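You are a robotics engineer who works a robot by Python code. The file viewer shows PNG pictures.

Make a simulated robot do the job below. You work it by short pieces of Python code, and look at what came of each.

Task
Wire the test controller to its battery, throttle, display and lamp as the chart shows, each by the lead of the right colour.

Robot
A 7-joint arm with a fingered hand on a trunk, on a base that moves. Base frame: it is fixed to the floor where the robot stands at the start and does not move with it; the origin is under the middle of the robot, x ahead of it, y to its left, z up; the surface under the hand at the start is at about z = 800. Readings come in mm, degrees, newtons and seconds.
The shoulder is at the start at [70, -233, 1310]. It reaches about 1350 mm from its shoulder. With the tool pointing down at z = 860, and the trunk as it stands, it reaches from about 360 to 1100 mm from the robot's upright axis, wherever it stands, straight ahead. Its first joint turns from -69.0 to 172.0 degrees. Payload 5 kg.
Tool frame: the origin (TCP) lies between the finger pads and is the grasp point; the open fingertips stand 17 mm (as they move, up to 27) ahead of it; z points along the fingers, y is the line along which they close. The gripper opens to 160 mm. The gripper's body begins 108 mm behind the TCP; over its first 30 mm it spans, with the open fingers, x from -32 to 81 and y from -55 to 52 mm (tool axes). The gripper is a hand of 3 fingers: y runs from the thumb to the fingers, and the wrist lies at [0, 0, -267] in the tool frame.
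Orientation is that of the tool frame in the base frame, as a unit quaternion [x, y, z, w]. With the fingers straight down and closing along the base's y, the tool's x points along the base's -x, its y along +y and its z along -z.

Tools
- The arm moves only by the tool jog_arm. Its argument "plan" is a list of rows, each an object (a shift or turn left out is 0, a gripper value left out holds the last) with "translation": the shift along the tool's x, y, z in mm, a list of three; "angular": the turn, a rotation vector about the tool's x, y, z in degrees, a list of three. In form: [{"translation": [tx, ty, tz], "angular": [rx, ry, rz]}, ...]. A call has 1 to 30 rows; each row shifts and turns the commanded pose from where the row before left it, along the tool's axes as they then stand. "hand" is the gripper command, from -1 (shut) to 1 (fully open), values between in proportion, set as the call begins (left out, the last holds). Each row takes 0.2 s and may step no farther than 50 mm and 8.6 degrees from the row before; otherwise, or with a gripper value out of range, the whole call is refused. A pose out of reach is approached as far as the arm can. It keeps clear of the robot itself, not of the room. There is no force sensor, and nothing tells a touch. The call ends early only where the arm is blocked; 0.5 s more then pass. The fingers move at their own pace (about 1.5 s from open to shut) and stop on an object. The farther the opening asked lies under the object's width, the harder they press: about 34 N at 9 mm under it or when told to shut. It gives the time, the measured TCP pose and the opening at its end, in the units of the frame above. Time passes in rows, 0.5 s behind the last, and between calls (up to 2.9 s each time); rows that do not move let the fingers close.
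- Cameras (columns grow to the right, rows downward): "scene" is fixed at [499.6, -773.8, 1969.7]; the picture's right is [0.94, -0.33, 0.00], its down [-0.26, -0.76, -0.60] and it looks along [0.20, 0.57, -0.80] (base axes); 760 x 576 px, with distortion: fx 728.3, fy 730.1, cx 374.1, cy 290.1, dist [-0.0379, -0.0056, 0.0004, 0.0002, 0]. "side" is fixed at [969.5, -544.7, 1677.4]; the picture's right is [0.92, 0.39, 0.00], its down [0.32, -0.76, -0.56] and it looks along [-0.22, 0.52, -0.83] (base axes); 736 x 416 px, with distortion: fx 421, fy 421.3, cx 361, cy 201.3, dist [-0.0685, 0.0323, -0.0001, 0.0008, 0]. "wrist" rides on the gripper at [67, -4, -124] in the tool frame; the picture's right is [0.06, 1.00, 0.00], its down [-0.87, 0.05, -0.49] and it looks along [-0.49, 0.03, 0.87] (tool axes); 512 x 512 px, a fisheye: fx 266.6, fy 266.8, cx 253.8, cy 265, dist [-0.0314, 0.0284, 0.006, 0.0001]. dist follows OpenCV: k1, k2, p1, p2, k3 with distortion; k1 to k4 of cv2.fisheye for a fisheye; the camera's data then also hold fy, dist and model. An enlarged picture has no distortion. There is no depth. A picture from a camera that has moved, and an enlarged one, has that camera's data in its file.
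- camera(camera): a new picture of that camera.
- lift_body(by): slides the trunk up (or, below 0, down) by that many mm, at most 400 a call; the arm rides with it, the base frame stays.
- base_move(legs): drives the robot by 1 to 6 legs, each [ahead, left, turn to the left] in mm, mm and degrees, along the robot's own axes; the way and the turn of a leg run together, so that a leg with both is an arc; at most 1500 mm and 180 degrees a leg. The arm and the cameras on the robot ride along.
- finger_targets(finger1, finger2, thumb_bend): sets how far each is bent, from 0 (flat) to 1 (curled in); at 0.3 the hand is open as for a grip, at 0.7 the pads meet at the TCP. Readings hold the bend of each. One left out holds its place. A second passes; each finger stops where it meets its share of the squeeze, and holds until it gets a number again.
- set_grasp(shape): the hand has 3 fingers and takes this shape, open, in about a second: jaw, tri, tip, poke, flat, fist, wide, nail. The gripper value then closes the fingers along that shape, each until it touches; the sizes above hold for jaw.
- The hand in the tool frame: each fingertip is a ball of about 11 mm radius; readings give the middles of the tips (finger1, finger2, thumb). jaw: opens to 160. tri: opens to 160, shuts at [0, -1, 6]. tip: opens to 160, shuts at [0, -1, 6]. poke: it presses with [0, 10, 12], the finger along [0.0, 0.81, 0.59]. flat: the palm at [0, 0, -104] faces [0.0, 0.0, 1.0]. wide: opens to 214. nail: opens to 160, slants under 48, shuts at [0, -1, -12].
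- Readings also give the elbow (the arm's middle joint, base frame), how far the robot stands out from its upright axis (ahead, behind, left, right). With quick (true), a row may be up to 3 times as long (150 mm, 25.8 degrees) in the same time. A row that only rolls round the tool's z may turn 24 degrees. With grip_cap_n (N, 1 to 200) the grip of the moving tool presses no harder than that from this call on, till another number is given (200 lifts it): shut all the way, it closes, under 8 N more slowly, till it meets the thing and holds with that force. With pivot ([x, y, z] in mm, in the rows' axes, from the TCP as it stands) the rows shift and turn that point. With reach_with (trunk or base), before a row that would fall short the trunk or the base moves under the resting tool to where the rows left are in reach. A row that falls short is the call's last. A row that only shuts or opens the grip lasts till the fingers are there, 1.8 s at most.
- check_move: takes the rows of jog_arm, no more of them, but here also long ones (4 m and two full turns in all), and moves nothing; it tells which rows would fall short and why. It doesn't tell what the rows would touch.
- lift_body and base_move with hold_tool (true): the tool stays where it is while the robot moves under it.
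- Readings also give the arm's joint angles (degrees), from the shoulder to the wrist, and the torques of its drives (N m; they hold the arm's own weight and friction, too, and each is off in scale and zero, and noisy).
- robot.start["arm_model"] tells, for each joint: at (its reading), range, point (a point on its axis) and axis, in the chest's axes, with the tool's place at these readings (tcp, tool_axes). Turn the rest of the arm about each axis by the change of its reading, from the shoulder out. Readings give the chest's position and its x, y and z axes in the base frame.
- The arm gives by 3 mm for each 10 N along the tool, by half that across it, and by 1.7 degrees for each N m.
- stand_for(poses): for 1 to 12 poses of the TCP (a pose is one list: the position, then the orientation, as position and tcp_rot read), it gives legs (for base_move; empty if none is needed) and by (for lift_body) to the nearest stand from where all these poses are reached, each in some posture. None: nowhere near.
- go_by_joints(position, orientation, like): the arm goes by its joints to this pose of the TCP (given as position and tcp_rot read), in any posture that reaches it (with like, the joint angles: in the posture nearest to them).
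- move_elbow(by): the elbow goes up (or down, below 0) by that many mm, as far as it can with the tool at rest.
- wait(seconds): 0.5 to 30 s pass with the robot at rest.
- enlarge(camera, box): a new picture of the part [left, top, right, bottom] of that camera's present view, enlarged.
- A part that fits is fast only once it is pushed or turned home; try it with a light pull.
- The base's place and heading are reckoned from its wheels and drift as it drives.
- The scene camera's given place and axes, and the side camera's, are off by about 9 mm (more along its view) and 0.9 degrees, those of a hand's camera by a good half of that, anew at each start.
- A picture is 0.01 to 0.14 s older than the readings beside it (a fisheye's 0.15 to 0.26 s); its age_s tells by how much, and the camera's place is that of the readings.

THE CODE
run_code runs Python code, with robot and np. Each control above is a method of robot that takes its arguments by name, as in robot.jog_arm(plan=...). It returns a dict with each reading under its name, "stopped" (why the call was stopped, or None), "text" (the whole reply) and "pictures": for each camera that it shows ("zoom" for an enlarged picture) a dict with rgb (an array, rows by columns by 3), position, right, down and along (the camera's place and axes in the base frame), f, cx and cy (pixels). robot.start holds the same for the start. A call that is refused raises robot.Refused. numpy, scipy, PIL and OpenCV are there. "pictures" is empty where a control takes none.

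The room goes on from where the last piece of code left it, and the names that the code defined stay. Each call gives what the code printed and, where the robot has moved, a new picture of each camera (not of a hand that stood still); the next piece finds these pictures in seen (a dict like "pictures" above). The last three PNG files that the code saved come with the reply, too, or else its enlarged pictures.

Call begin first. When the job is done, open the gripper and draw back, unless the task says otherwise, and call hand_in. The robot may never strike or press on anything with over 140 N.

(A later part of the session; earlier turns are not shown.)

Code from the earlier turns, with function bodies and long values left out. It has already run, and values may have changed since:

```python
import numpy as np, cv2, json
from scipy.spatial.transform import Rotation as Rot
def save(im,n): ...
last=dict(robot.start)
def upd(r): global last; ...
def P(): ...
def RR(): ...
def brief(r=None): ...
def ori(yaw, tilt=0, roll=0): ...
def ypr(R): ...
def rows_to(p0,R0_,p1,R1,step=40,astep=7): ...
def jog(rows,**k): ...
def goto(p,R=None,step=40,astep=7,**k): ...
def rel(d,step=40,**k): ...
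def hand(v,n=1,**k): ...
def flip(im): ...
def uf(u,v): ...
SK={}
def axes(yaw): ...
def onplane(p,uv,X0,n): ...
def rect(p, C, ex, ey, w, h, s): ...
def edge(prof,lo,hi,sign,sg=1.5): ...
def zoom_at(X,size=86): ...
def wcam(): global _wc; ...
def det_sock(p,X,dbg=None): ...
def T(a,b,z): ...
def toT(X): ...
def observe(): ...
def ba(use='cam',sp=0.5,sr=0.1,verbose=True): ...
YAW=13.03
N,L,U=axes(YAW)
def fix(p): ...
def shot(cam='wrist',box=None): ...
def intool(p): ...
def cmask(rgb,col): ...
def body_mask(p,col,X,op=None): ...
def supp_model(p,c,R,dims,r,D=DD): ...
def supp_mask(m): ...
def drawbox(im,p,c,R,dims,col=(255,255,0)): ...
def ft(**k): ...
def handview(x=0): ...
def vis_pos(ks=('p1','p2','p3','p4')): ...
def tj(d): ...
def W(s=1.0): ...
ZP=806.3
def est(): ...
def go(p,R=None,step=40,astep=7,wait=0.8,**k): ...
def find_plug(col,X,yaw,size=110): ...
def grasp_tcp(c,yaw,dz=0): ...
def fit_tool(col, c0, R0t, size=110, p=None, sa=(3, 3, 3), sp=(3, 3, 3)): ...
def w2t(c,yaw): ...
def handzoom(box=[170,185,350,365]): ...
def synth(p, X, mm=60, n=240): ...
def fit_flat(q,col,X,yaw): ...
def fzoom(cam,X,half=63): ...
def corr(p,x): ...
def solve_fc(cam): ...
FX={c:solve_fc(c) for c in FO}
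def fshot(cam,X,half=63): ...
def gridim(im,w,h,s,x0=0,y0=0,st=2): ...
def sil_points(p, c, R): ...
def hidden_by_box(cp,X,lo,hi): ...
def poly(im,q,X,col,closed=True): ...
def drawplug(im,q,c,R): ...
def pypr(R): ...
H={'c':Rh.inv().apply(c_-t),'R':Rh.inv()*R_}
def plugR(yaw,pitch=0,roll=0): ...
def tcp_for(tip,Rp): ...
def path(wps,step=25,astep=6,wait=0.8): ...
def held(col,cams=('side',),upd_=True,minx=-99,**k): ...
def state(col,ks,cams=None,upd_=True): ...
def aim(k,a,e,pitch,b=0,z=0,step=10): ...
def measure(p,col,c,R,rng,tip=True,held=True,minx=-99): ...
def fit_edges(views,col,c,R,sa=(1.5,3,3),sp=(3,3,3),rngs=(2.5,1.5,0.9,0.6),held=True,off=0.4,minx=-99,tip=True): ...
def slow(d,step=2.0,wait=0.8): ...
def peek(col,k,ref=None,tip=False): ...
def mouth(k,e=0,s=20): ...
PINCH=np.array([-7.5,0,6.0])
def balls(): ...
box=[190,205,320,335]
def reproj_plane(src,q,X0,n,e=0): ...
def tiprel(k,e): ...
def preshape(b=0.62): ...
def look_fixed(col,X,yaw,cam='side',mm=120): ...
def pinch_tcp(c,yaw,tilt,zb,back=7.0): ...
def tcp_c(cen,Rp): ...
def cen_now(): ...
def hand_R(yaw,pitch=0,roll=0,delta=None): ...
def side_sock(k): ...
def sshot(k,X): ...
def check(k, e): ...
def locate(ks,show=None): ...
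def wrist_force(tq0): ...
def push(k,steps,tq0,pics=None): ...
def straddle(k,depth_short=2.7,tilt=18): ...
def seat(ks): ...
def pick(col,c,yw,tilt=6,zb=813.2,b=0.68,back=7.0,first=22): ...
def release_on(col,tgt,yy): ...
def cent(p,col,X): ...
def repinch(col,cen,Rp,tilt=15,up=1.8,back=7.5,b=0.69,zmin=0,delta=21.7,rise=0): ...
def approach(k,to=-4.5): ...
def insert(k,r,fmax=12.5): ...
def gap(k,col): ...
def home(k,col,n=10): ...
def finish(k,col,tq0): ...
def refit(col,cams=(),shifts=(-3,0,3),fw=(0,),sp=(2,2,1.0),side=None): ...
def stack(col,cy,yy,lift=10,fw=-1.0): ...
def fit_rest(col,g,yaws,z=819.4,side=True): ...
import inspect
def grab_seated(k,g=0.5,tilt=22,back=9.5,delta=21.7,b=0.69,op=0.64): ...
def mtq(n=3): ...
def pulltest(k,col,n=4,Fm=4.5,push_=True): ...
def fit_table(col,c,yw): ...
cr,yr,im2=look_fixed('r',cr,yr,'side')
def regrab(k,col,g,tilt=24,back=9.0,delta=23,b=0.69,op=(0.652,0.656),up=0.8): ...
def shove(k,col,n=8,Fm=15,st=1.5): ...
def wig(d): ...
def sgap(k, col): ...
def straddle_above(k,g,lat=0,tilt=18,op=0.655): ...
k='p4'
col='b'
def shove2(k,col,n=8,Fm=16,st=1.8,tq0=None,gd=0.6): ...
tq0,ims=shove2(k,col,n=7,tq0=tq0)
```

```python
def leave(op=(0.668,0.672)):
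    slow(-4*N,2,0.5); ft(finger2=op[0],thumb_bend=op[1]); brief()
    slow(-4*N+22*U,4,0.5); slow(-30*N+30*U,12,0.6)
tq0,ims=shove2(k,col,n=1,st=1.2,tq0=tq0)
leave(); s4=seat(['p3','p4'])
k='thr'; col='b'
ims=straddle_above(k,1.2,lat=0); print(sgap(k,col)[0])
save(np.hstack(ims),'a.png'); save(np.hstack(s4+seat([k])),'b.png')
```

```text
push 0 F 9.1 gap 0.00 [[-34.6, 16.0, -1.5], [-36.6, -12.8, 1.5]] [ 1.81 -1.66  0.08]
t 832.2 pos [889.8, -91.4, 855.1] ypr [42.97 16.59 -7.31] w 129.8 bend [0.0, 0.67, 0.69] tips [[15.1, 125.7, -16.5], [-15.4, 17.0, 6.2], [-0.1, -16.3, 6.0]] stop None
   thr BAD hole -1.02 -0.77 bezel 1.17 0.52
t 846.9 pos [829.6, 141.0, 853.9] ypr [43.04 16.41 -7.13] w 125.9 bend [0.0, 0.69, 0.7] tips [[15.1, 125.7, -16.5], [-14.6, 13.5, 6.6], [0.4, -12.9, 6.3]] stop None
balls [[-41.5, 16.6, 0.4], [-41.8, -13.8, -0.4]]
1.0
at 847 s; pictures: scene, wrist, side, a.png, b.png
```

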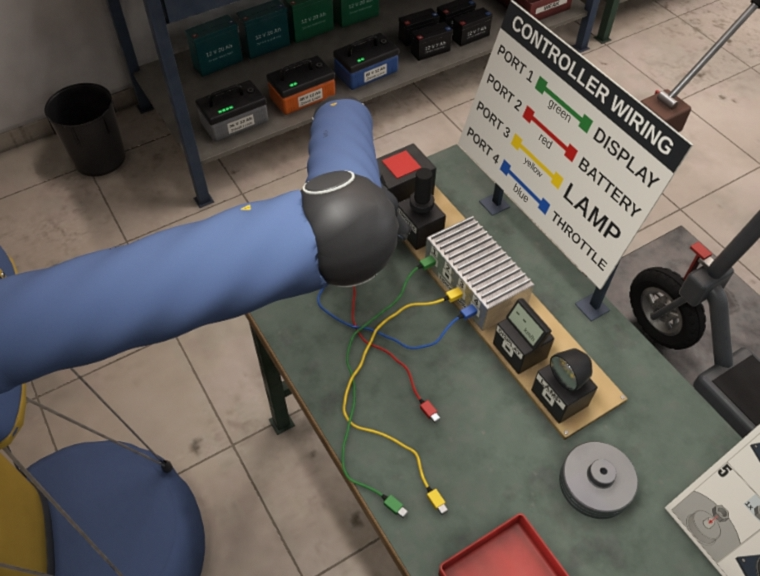

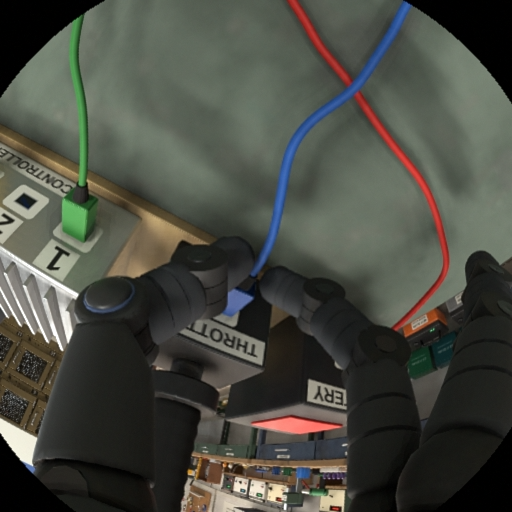

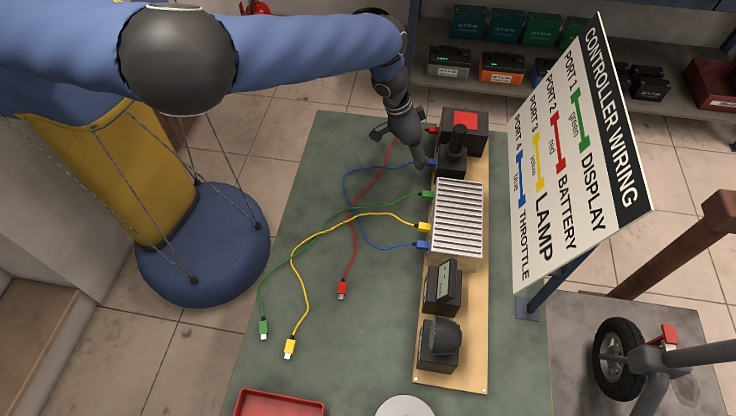

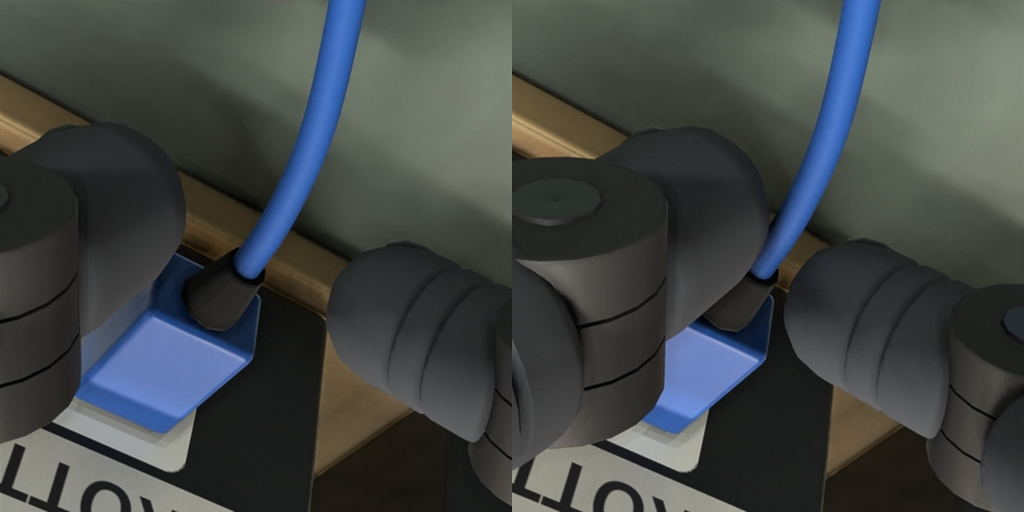

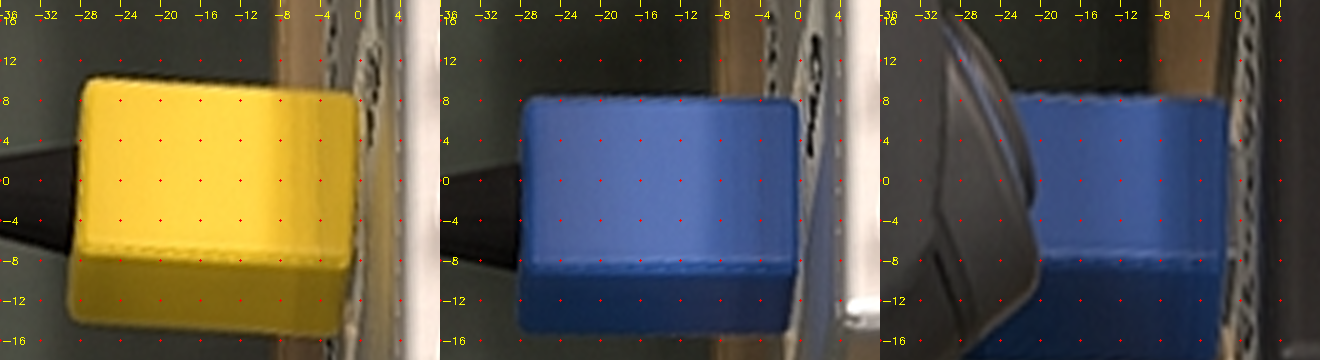

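```python
slow(-1.3*L+1.5*N+0.6*U,1.5,0.5)
tq0,ims=shove2(k,col,n=8)
save(np.hstack(ims[-4:]),'b.png'); save(shot('wrist',box)['rgb'],'a.png')
```

```text
push 0 F 0.5 gap 1.00 [[-38.3, 15.2, 1.2], [-38.2, -15.1, 1.9]] [-0.12 -0.06  0.1 ]
push 1 F 1.9 gap 1.10 [[-36.7, 14.0, 1.9], [-38.3, -14.5, 1.6]] [ 0.14 -0.5  -0.08]
push 2 F 4.7 gap 0.90 [[-35.9, 15.3, 2.0], [-37.0, -13.8, 2.1]] [ 0.6  -1.12 -0.01]
push 3 F 7.3 gap 0.80 [[-34.6, 14.8, 1.9], [-35.7, -14.2, 2.0]] [ 1.38 -1.42  0.07]
push 4 F 12.8 gap 0.40 [[-34.2, 14.8, 2.1], [-35.3, -14.8, 0.7]] [ 2.7  -2.14 -0.26]
at 855 s; pictures: scene, wrist, side, b.png, a.png
```

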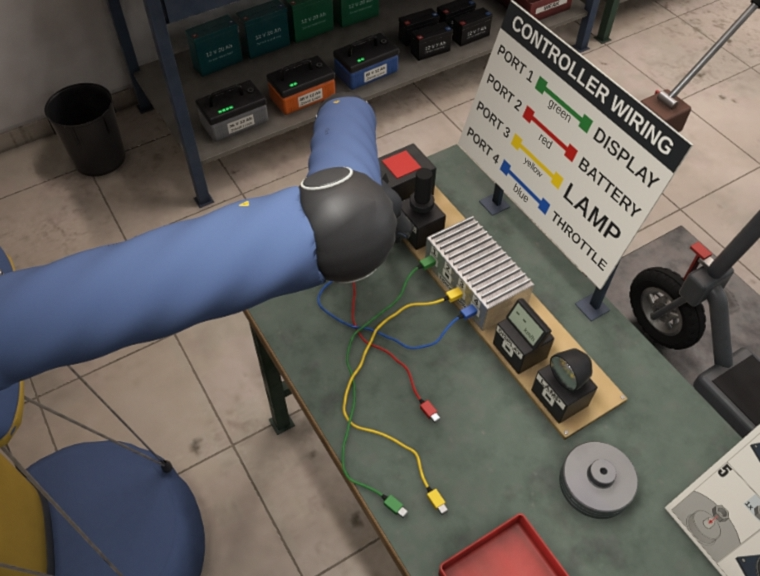

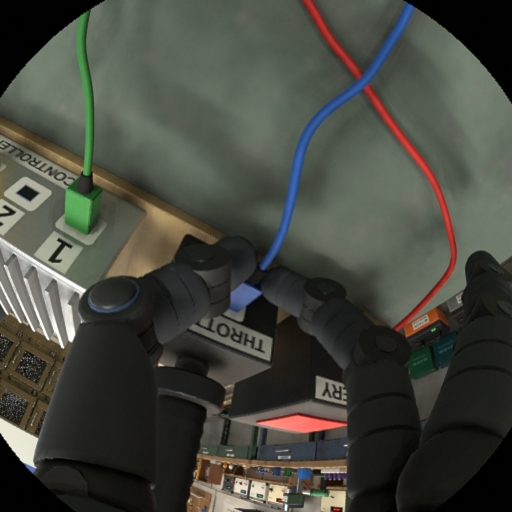

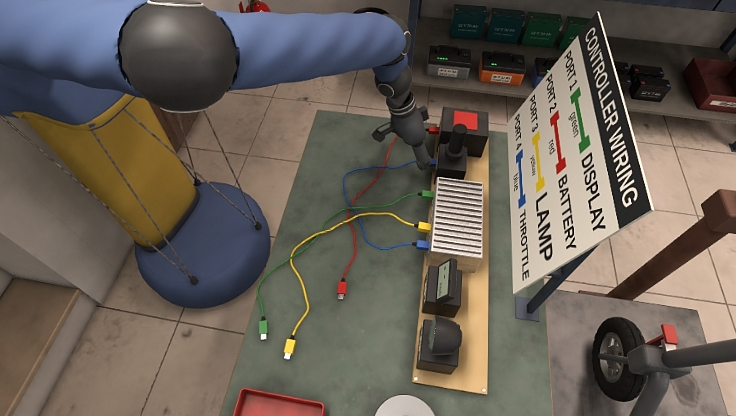

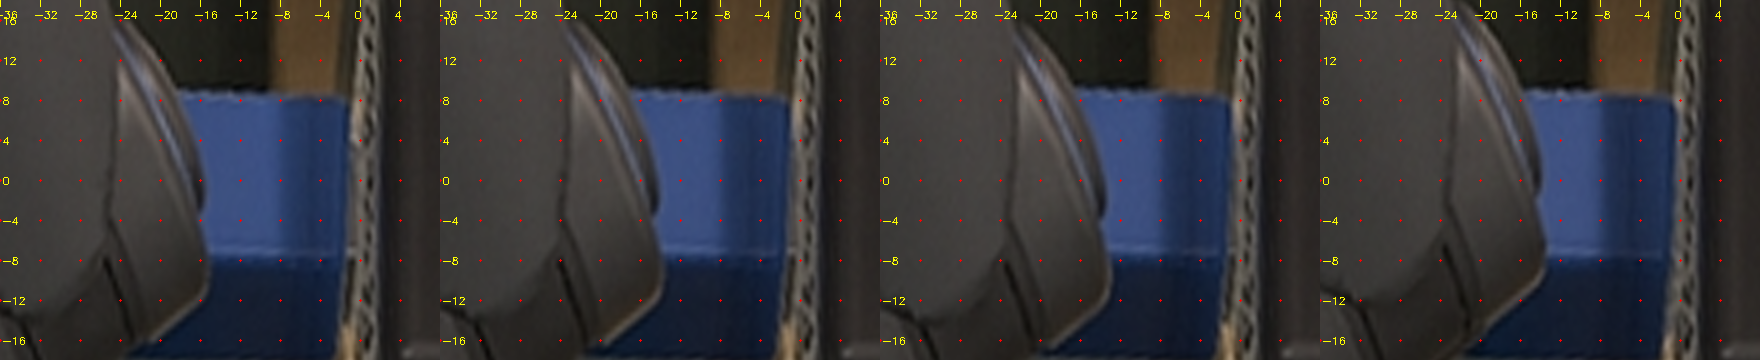

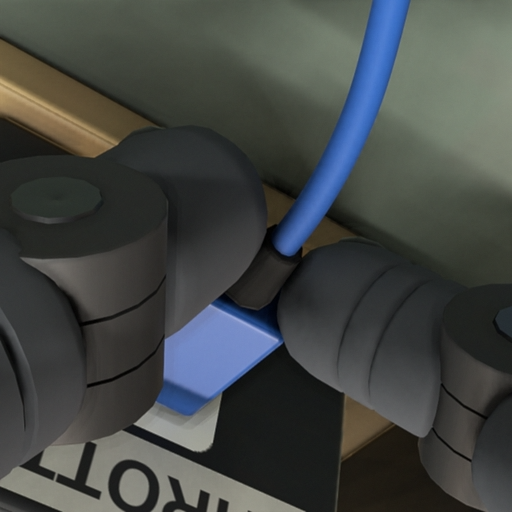

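```python
tq0,ims=shove2(k,col,n=1,st=1.0,tq0=tq0)
leave()
save(np.hstack(seat(['thr','bat'])),'b.png')
cr,yr,i1=look_fixed('r',cr,yr,'side')
cyr,yyr,i2=look_fixed('y',T(-255,-315,ZP),-76,'side')
cg,yg,i3=look_fixed('g',T(-325,-272,ZP),-65,'side')
save(np.hstack([i1,i2,i3]),'a.png')
def topview(a0=-380,a1=20,b0=-400,b1=320,cam='side',s=1.4):
    p=corr(robot.camera(camera=cam)['pictures'][cam],FX[cam])
    w,h=b1-b0,a1-a0; im=rect(p,T((a0+a1)/2,(b0+b1)/2,803),-L,N,w,h,s); im=im.copy()
    for b in range(int(np.ceil(b0/50))*50,b1,50):
        for a in range(int(np.ceil(a0/50))*50,a1,50):
            u,v=int((b1-b)*s),int((a1-a)*s); cv2.circle(im,(u,v),1,(255,255,255),-1)
        cv2.putText(im,str(b),(int((b1-b)*s)-12,12),0,0.35,(255,255,0),1)
    for a in range(int(np.ceil(a0/50))*50,a1,50): cv2.putText(im,str(a),(2,int((a1-a)*s)+4),0,0.35,(255,255,0),1)
    return im
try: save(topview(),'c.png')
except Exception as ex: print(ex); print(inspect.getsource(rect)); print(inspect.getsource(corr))
```

```text
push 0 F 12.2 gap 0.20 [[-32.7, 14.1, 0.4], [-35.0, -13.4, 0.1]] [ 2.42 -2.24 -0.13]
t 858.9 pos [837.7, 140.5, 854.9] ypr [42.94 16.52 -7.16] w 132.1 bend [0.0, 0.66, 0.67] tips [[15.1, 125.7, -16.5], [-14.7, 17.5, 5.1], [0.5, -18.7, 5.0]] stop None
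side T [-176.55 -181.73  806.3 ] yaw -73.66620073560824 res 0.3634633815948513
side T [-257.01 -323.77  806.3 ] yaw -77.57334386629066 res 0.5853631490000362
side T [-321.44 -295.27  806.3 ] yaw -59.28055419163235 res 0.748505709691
at 863 s; pictures: scene, wrist, side, b.png, a.png, c.png
```

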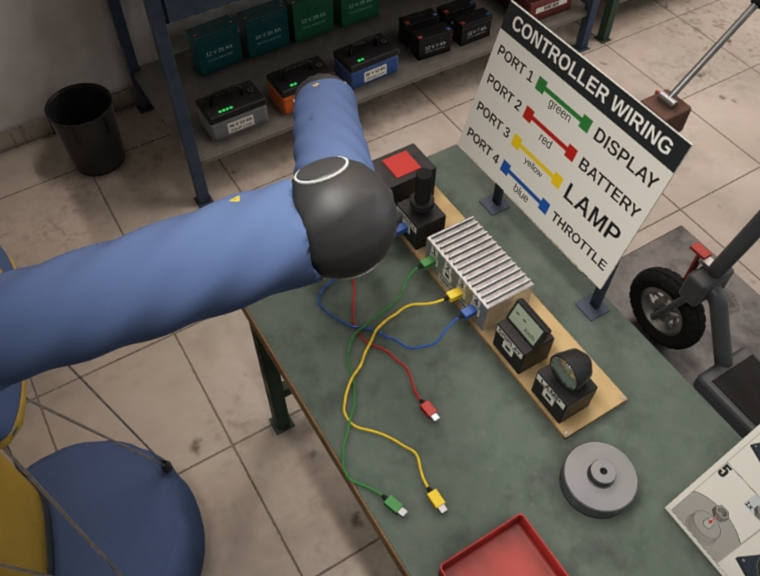

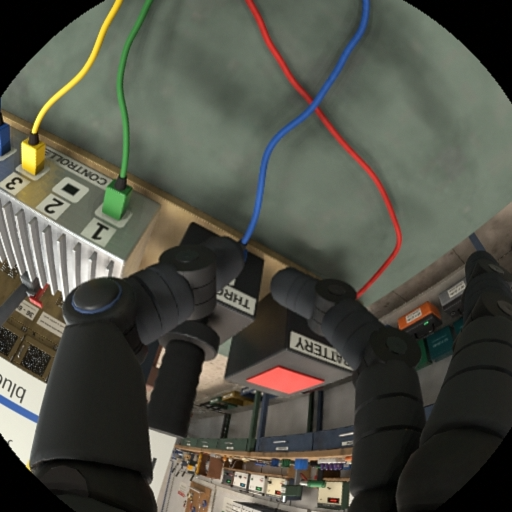

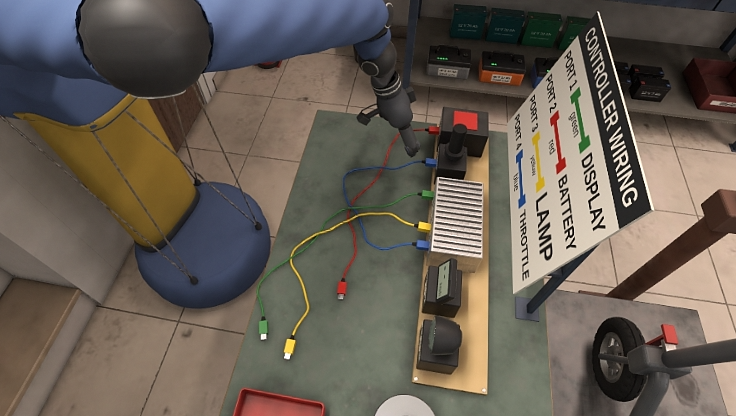

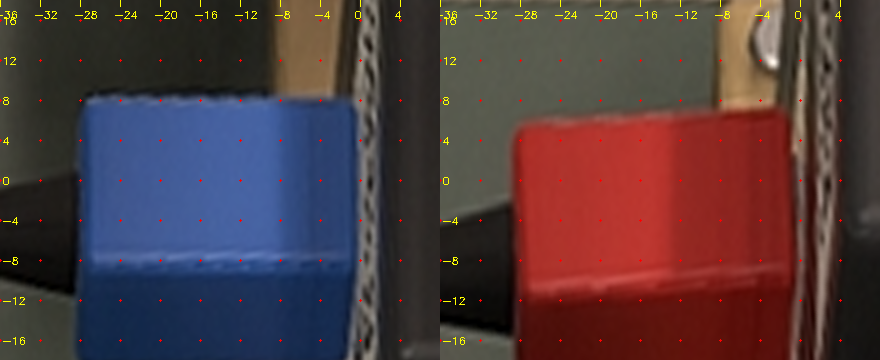

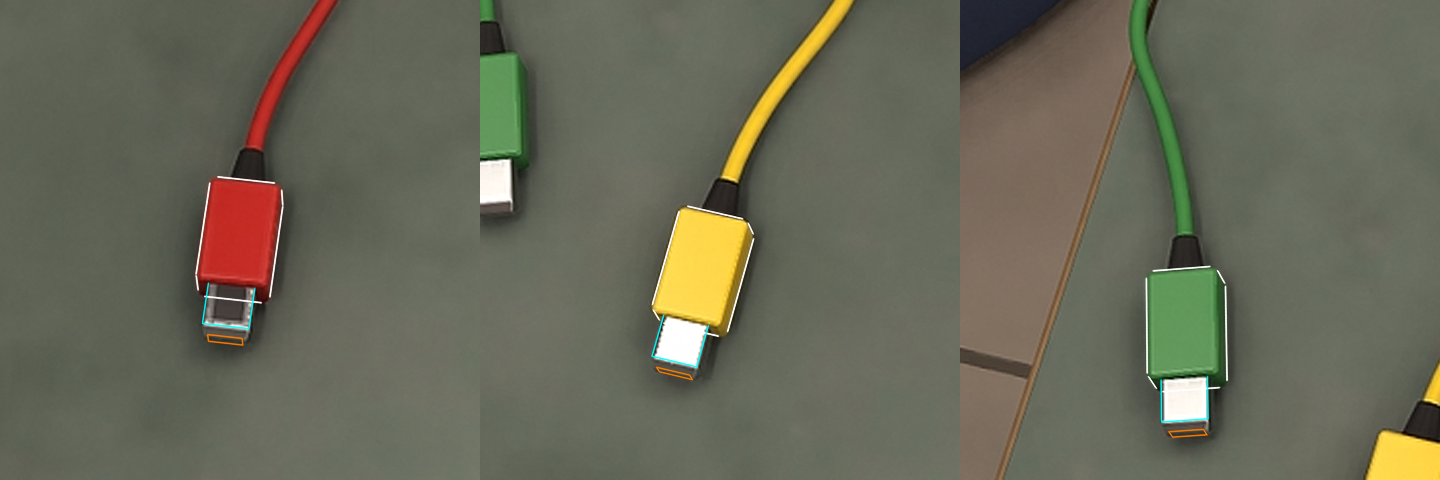

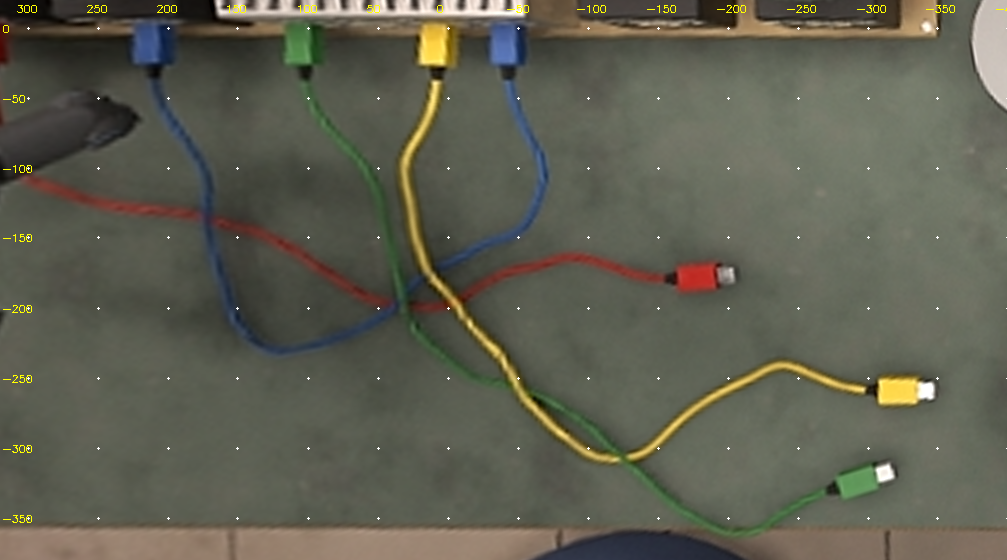

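```python
col='r'; preshape(0.63)
p,R=pinch_tcp(cr,yr,6,850)
path([(T(-140,40,925),hand_R(-10,12)),(T(-170,-130,900),hand_R(-55,8)),(p,R)],step=30,astep=7); brief()
c,yw,im=find_plug('r',cr,yr); c,yw,im2=fit_table('r',c,yw)
def setup_pick(col,c,yw,tilt=6,back=7.0):
    p,R=pinch_tcp(c,yw,tilt,828,back); go(p,R,step=8)
    c,yw,im=fit_table(col,c,yw); ft(finger2=0.648,thumb_bend=0.648)
    p,R=pinch_tcp(c,yw,tilt,818,back); go(p,R,step=4)
    c,yw,im=fit_table(col,c,yw)
    p,R=pinch_tcp(c,yw,tilt,813.9,back); slow(p-est()[0],1.5)
    if balls()[1:,2].mean()>815.0: slow(-0.8*U,1,0.6)
    print('balls',plugR(yw).inv().apply(balls()[1:]-c).round(1).tolist(),balls()[1:,2],last['joint torques'])
    return c,yw,im
c,yw,im3=setup_pick('r',c,yw)
save(np.hstack([im2,im3,shot('wrist',box)['rgb']]),'a.png'); print(last['joint angles'])
```

```text
t 867.9 pos [778.2, -214.1, 855.5] ypr [-50.99   6.04  -0.68] w 139.0 bend [0.0, 0.63, 0.63] tips [[15.1, 125.7, -16.5], [-14.4, 23.1, 7.0], [-0.2, -26.0, 5.2]] stop None
plug r [ 785.65 -227.42  806.3 ] T [-175.4  -181.61  806.3 ] yaw -73.5 res 0.57
edges [-175.41 -181.5   806.43] [-73.22   0.2   -0.13] res 0.22
edges [-175.55 -181.02  806.29] [-73.03  -0.06  -0.01] res 0.21
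edges [-175.38 -181.19  806.22] [-73.29  -0.26   0.04] res 0.16
balls [[-7.3, 24.5, 7.5], [-3.3, -22.8, 8.2]] [813.77 814.52] [57.78, -7.35, 12.75, -3.78, 0.26, 0.21, -0.1]
[96.6, 33.4, -117.0, 99.3, -69.4, -3.6, 115.4]
at 874 s; pictures: scene, wrist, side, a.png
```

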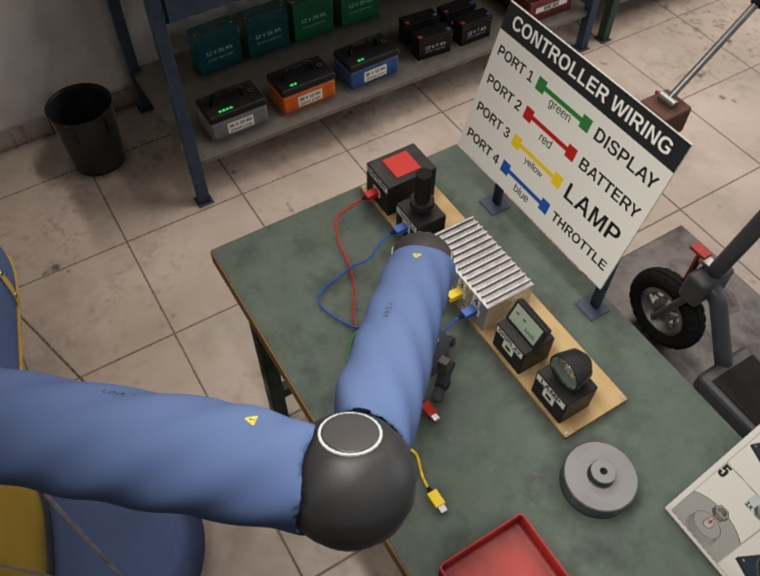

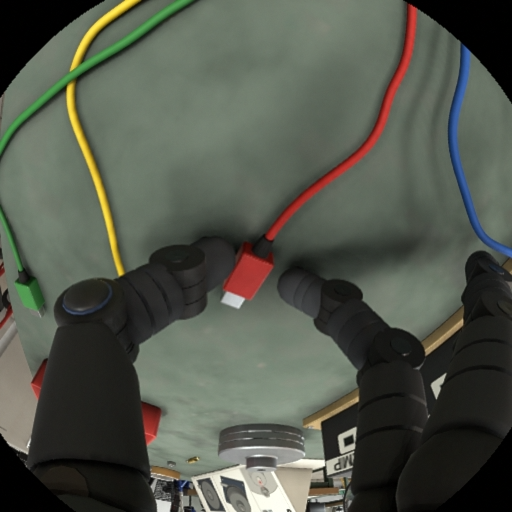

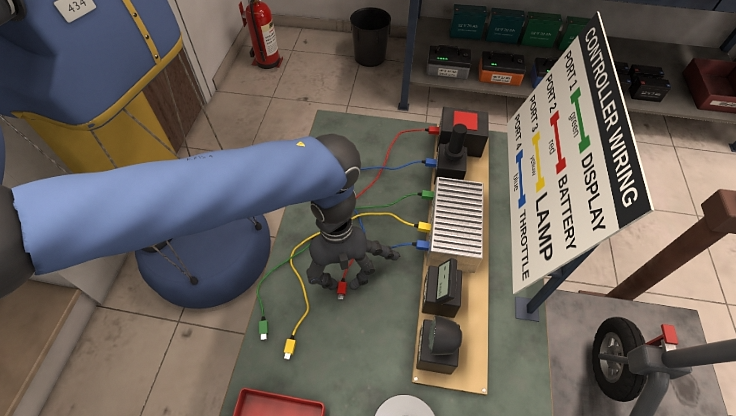

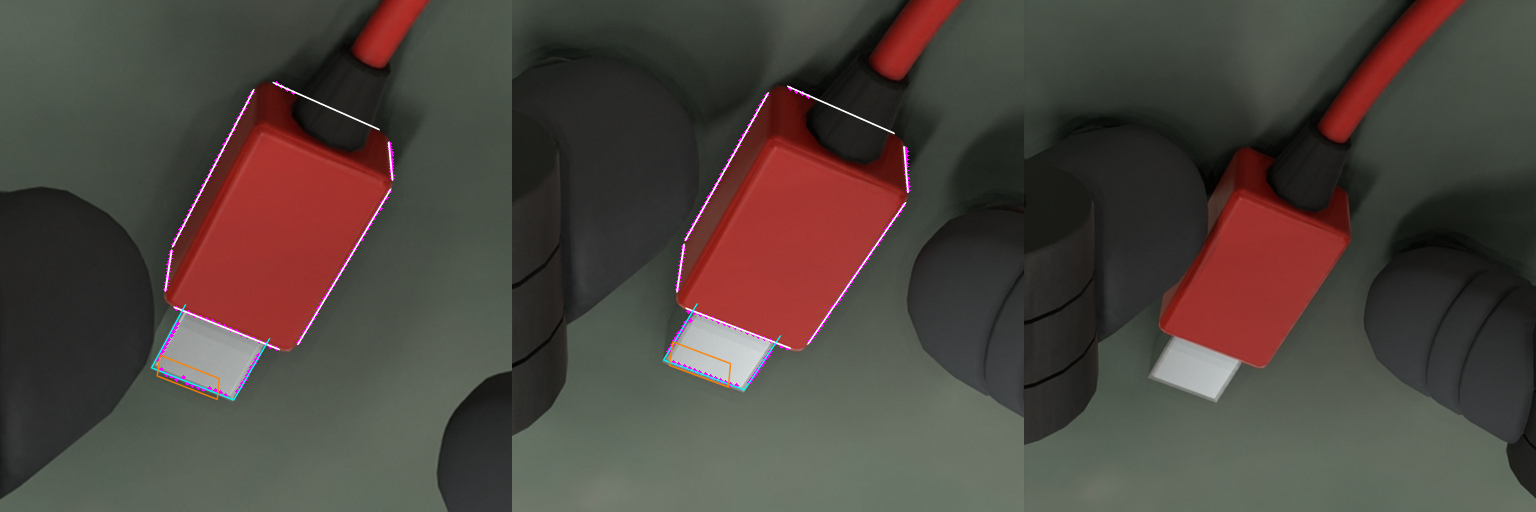

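```python
def close_lift(col,c,yw,b=0.684,lift=9):
    ft(finger2=0.668,thumb_bend=0.668); brief(); ims=[shot('wrist',box)['rgb']]
    ft(finger2=b,thumb_bend=b); W(0.5); brief(); ims.append(shot('wrist',box)['rgb']); print(balls()[1:,2])
    c1,R1=w2t(c,yw); tips=np.array(last['fingertips']); c1[1]=(tips[1,1]+tips[2,1])/2-2.0; H.update(c=c1,R=R1*Rot.from_euler('z',-3,degrees=True))
    slow(lift*U,2); brief(); ims.append(shot('wrist',box)['rgb'])
    c2,R2,im=refit(col,('side',))
    save(np.hstack(ims),'a.png'); save(im,'b.png')
    return c2,R2
c2,R2=close_lift('r',c,yw)
```

```text
t 875.7 pos [780.5, -214.5, 817.9] ypr [-50.48   5.88  -0.65] w 139.7 bend [0.0, 0.68, 0.62] tips [[15.1, 125.7, -16.5], [-14.8, 16.2, 4.6], [0.3, -26.8, 4.1]] stop None
t 877.5 pos [779.6, -214.2, 818.5] ypr [-50.48   5.88  -0.65] w 139.6 bend [0.0, 0.72, 0.61] tips [[15.1, 125.7, -16.5], [-15.3, 5.8, 3.7], [0.4, -26.7, 3.1]] stop None
[816.92 816.31]
t 879.4 pos [778.7, -214.8, 827.8] ypr [-50.48   5.88  -0.65] w 139.7 bend [0.0, 0.72, 0.61] tips [[15.1, 125.7, -16.5], [-15.3, 5.8, 3.7], [0.4, -26.7, 3.1]] stop None
held: cen [-182.89 -183.96  818.17] ypr [-76.44   1.64   5.48] in tool [-11.86 -10.15  11.47] n 48 res 0.35
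at 879 s; pictures: scene, wrist, side, a.png, b.png
```

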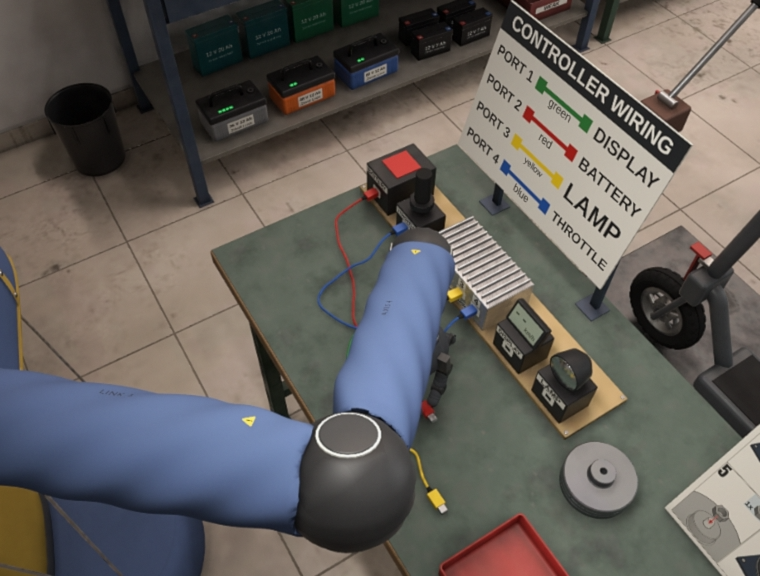

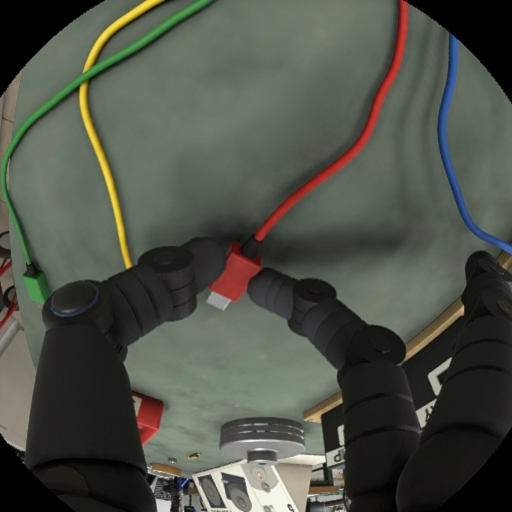

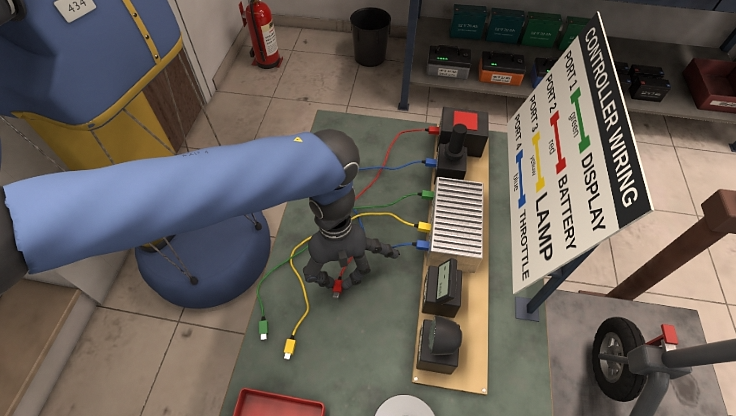

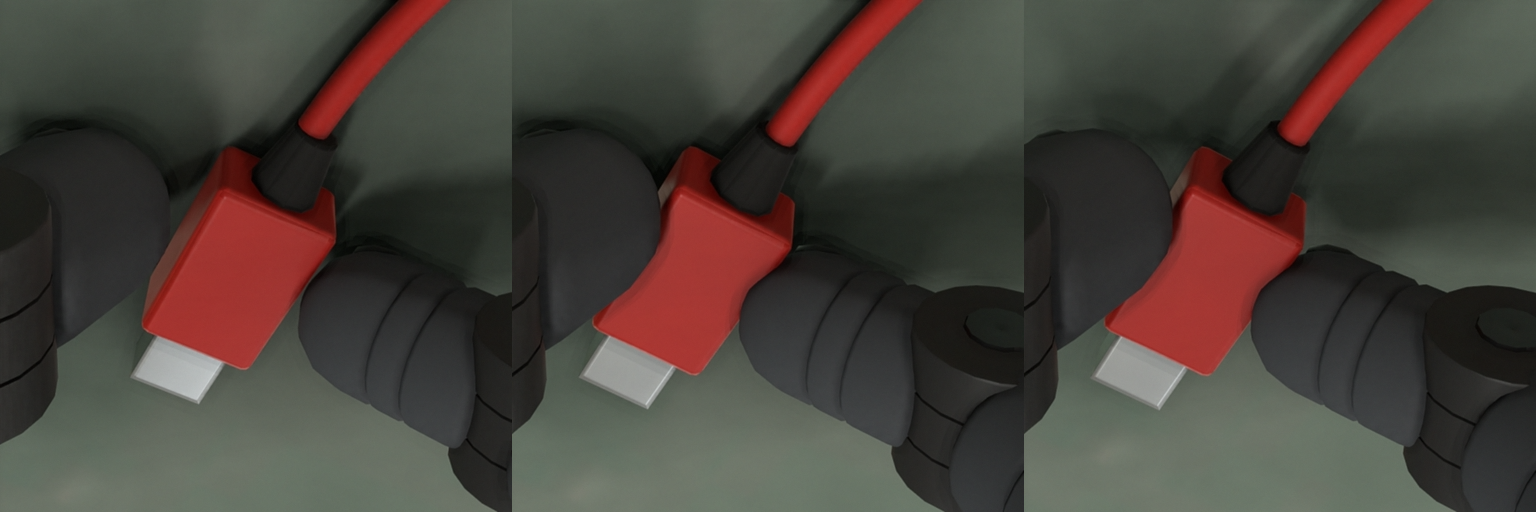

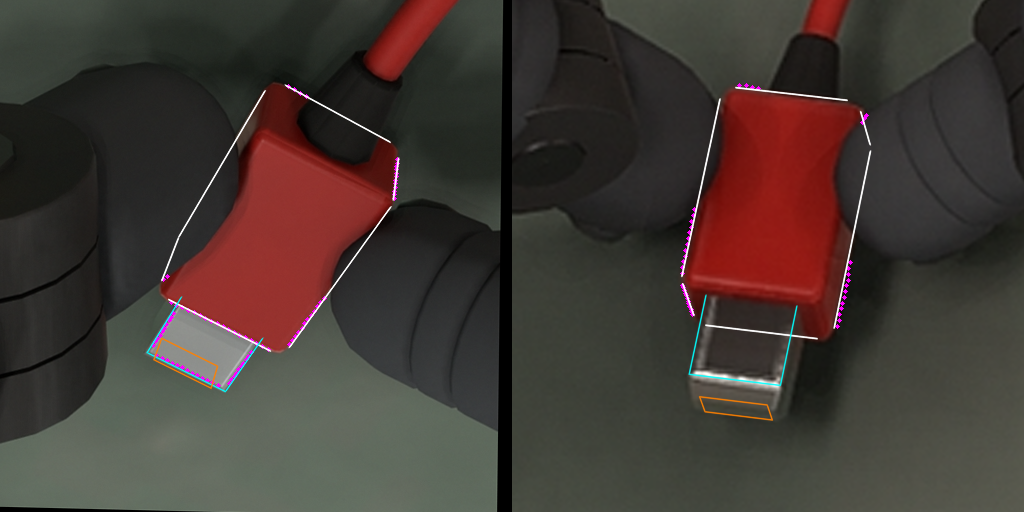

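```python
def cable_pts(col,X,mm=120,cam='side',z=802.3):
    X=np.array(X,float); X[2]=z
    p=fshot(cam,X,90); s=4; im=rect(p,X,-L,N,mm,mm,s); m=cmask(im,col)>0.5 if cmask(im,col).dtype!=bool else cmask(im,col)
    ys,xs=np.nonzero(m); P=toT(X)[:2]+np.c_[(mm/2-ys/s),(mm/2-xs/s)]
    return P,im
P,im=cable_pts('y',T(-268,-190,802))
for b in range(-240,-135,10):
    q=P[np.abs(P[:,1]-b)<0.5]; 
    if len(q): print(b,q[:,0].mean().round(1),np.ptp(q[:,0]).round(1))
save(im,'a.png'); print(np.unique(cmask(im,'y'))[:5])
```

```text
-240 -240.1 5.2
-230 -242.2 6.0
-220 -247.4 6.2
-210 -252.3 6.0
-200 -257.0 6.0
-190 -262.3 6.2
-180 -268.7 6.8
-170 -276.1 7.5
-160 -285.1 8.2
-150 -295.0 8.0
-140 -302.4 6.2
[0 1]
at 879 s; pictures: a.png
```

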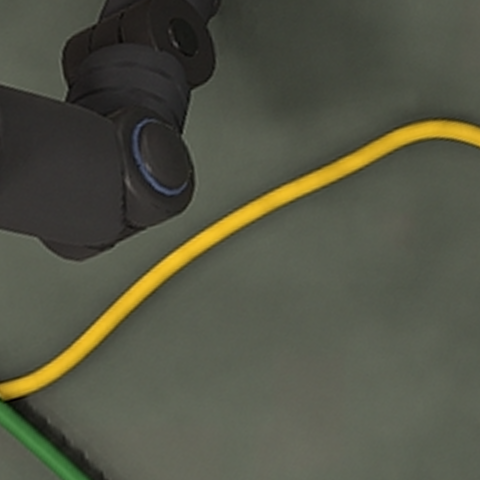

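```python
ims=[]
for (a,b,z,y,pi) in [(-215,-190,817,-74,3),(-245,-198,817,-70,5),(-258.5,-198,816.5,-66,7)]:
    p,R=tcp_c(T(a,b,z),plugR(y,pi,5)); go(p,R,step=3.5,astep=2,wait=0.6); print(last['fingertips'][1:])
    h0=H['c'].copy(); c2,R2,im=refit('r',(),shifts=(0,)); ims.append(im)
    if np.linalg.norm(H['c']-h0)>3: break
save(np.hstack(ims),'a.png'); brief()
q=synth(fshot('side',c2),c2,110,640); save(q['rgb'],'b.png')
```

```text
[[-15.3, 5.8, 3.7], [0.4, -26.7, 3.1]]
Traceback (most recent call last):
  File "code18", line 6, in est
    w=wcam(); return w['tcp'],w['R']
  File "code9", line 21, in wcam
    if '_wc' not in globals() or _wc[0]!=key: _wc=(key,shot())
                                                       ~~~~^^
  File "code13", line 17, in shot
    p=_shot0(cam,box)
  File "code5", line 8, in shot
    p['tcp']=P(); p['R']=RR(); p['cam']=cam; p['tips']=np.array(last['fingertips'])
             ~^^
TypeError: 'numpy.ndarray' object is not callable
at 882 s; pictures: scene, wrist, side
```

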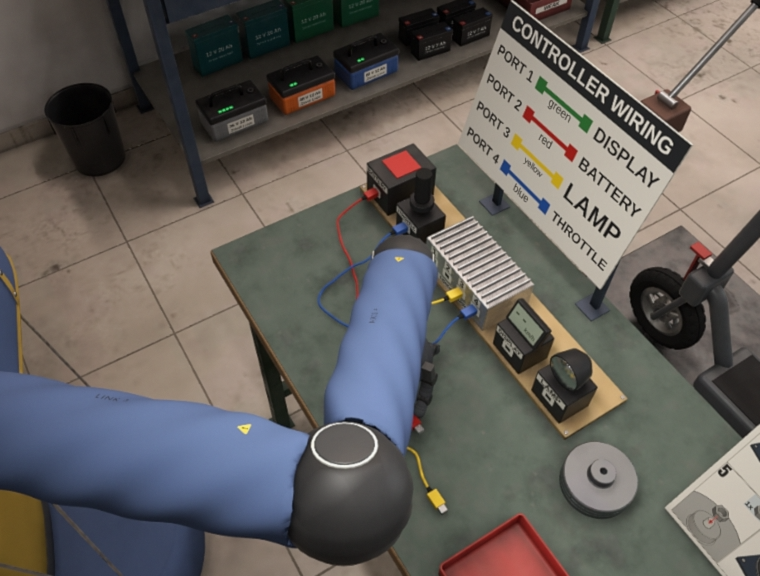

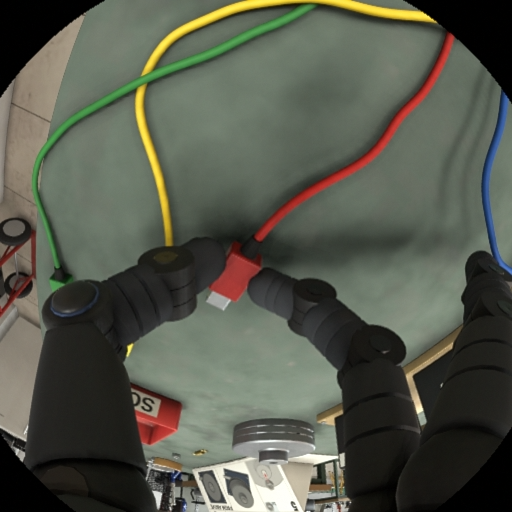

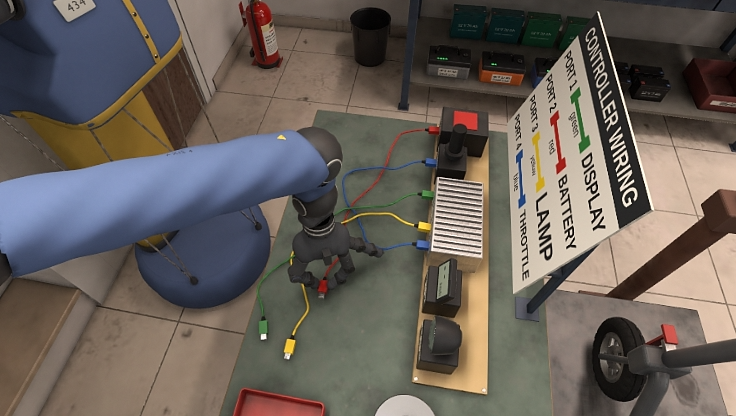

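```python
import linecache
src=''.join(linecache.getlines(RR.__code__.co_filename)); print([l for l in src.splitlines() if 'def P' in l or l.startswith('P=')])
def P(): return np.array(last['position'])
print(est()[0],last['position'])
```

```text
["def P(): return np.array(last['position'],float)"]
[ 748.05 -226.38  827.57] [747.6, -225.8, 827.9]
at 882 s; pictures: none, as the robot has not moved
```

```python
def P(): return np.array(last['position'],float)
ims=[]
c2,R2,im=refit('r',(),shifts=(0,))
for (a,b,z,y,pi) in [(-240,-196,818,-70,5),(-258.5,-198,816.5,-66,7)]:
    p,R=tcp_c(T(a,b,z),plugR(y,pi,5)); go(p,R,step=3.5,astep=2,wait=0.6); print(last['fingertips'][1:])
    h0=H['c'].copy(); c2,R2,im=refit('r',(),shifts=(0,)); ims.append(im)
    if np.linalg.norm(H['c']-h0)>3: break
save(np.hstack(ims),'a.png'); brief(); print(balls()[1:,2])
q=synth(fshot('side',c2),c2,110,640); save(q['rgb'],'b.png')
Q,im=cable_pts('y',T(-268,-190,802))
for b in range(-240,-135,10):
    q=Q[np.abs(Q[:,1]-b)<0.5]; 
    if len(q): print(b,q[:,0].mean().round(1),np.ptp(q[:,0]).round(1))
```

```text
held: cen [-214.73 -188.62  818.03] ypr [-74.03   3.1    4.12] in tool [-11.72 -10.18  11.44] n 48 res 0.20
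[[-15.3, 5.8, 3.7], [0.4, -26.7, 3.1]]
held: cen [-240.37 -194.55  817.12] ypr [-70.12   4.98   5.4 ] in tool [-11.58 -10.16  11.35] n 47 res 0.22
[[-15.3, 5.8, 3.7], [0.4, -26.7, 3.1]]
held: cen [-258.13 -199.77  815.95] ypr [-65.68   6.06   5.52] in tool [-11.27 -10.02  11.23] n 47 res 0.57
t 887.2 pos [706.4, -246.8, 824.3] ypr [-39.5   10.71  -3.36] w 139.7 bend [0.0, 0.72, 0.61] tips [[15.1, 125.7, -16.5], [-15.3, 5.8, 3.7], [0.4, -26.7, 3.1]] stop None
[823.16 822.72]
-240 -240.1 5.2
-230 -242.2 6.0
-220 -247.2 6.0
-210 -250.7 3.0
-180 -270.5 2.8
-170 -276.1 7.8
-160 -285.1 8.2
-150 -295.0 8.0
-140 -302.3 6.5
at 887 s; pictures: scene, wrist, side, a.png, b.png
```

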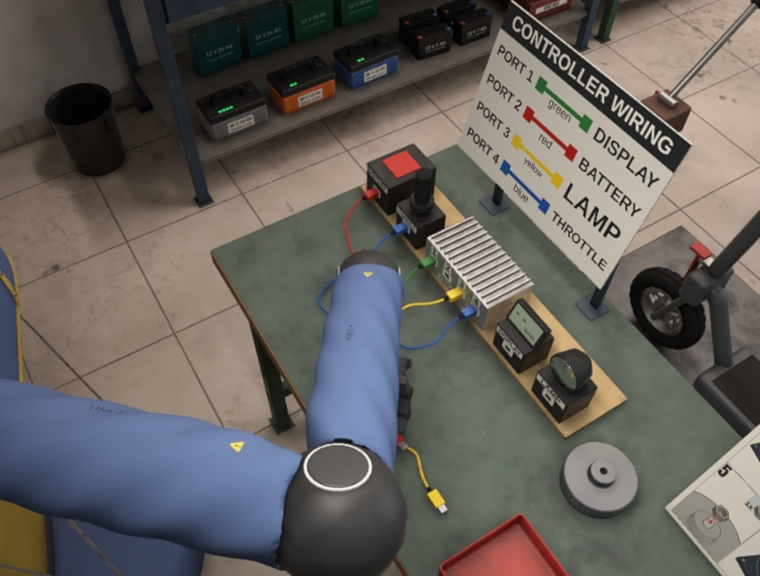

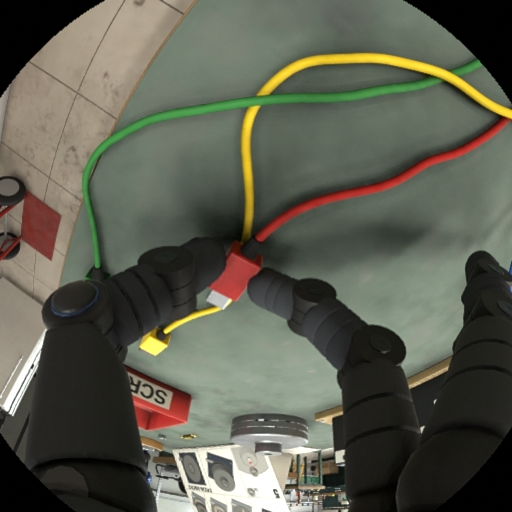

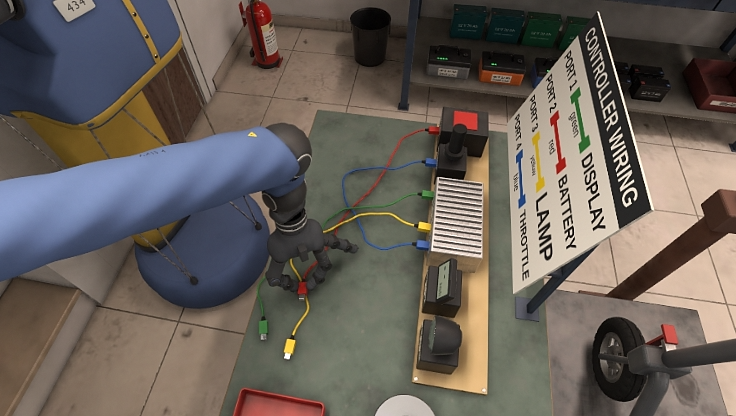

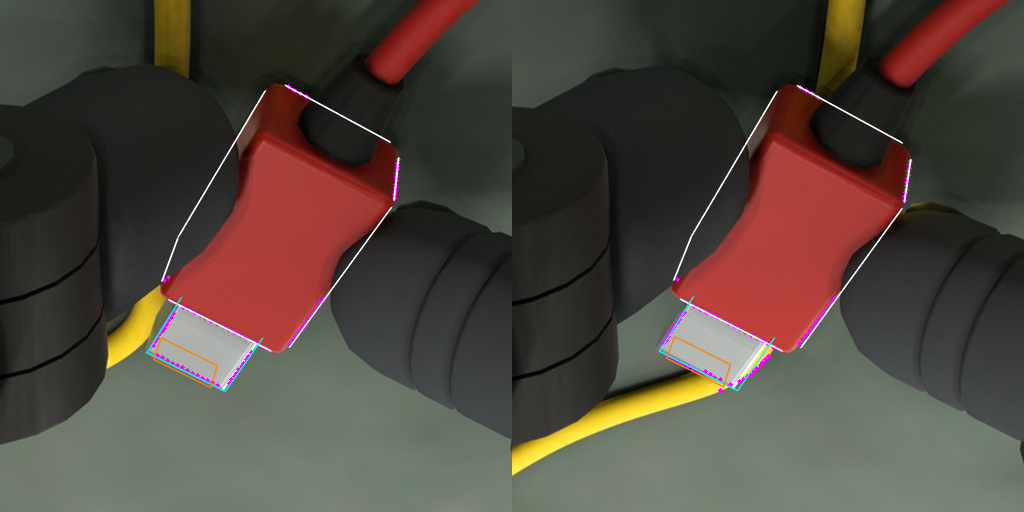

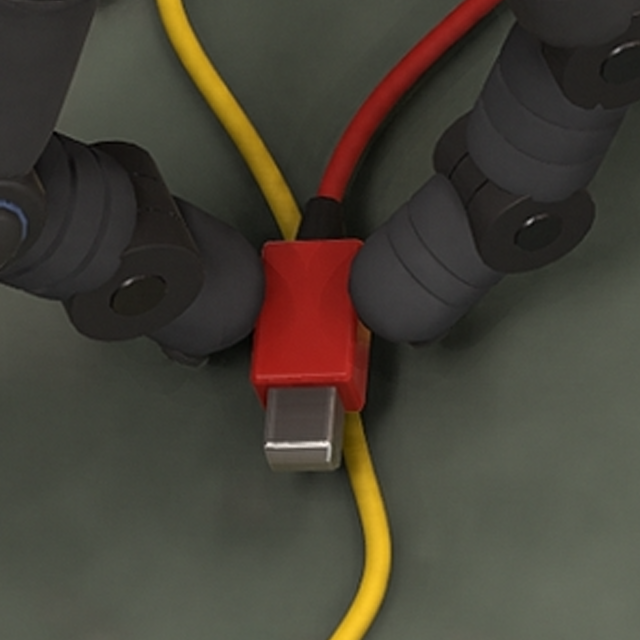

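```python
ims=[]; tq0=mtq(2)
for i in range(7):
    slow(-(2.0 if i<2 else 1.3)*U,1.3,0.6); zz=balls()[1:,2]
    print(i,zz.round(1),last['fingertips'][1:],(np.array(last['joint torques'])-tq0).round(1))
    ims.append(cv2.resize(shot('wrist',[175,215,305,345])['rgb'],(300,300)))
    if zz.min()<814.8: break
c2,R2,im=refit('r',('side',),shifts=(0,),sp=(2,2,2.5))
print(R2.inv().apply(balls()[1:]-c2).round(1))
save(np.hstack(ims),'a.png'); save(im,'b.png')
```

```text
0 [822.6 822.1] [[-15.3, 5.8, 3.7], [0.4, -26.7, 3.1]] [ 1.4 -0.2 -0.4 -2.2  0.   0.  -0.2]
1 [819.7 819.2] [[-15.3, 5.8, 3.7], [0.4, -26.7, 3.1]] [ 0.1  0.2 -2.  -0.6  0.2  0.1 -0.3]
2 [818.2 817.8] [[-15.3, 5.8, 3.7], [0.4, -26.7, 3.1]] [-0.2  0.2 -0.7  0.3  0.4  0.2 -0.3]
3 [817.  816.6] [[-15.3, 5.8, 3.7], [0.4, -26.7, 3.1]] [ 0.  -0.8 -0.3 -1.3  0.2  0.  -0. ]
4 [816.4 815.6] [[-14.2, 4.5, 3.2], [0.4, -26.7, 3.1]] [-0.6  0.1 -0.4 -1.3  0.5  0.  -0.2]
5 [815.5 814.7] [[-14.2, 4.5, 3.2], [0.4, -26.7, 3.1]] [-1.1 -1.6 -1.3 -1.4  0.3 -0.1 -0.1]
held: cen [-257.99 -200.03  808.9 ] ypr [-67.07   1.27   8.49] in tool [-11.89 -10.27  10.4 ] n 46 res 0.41
[[ -5.9  14.8   4.6]
 [ -4.5 -19.4   8.9]]
at 896 s; pictures: scene, wrist, side, a.png, b.png
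```

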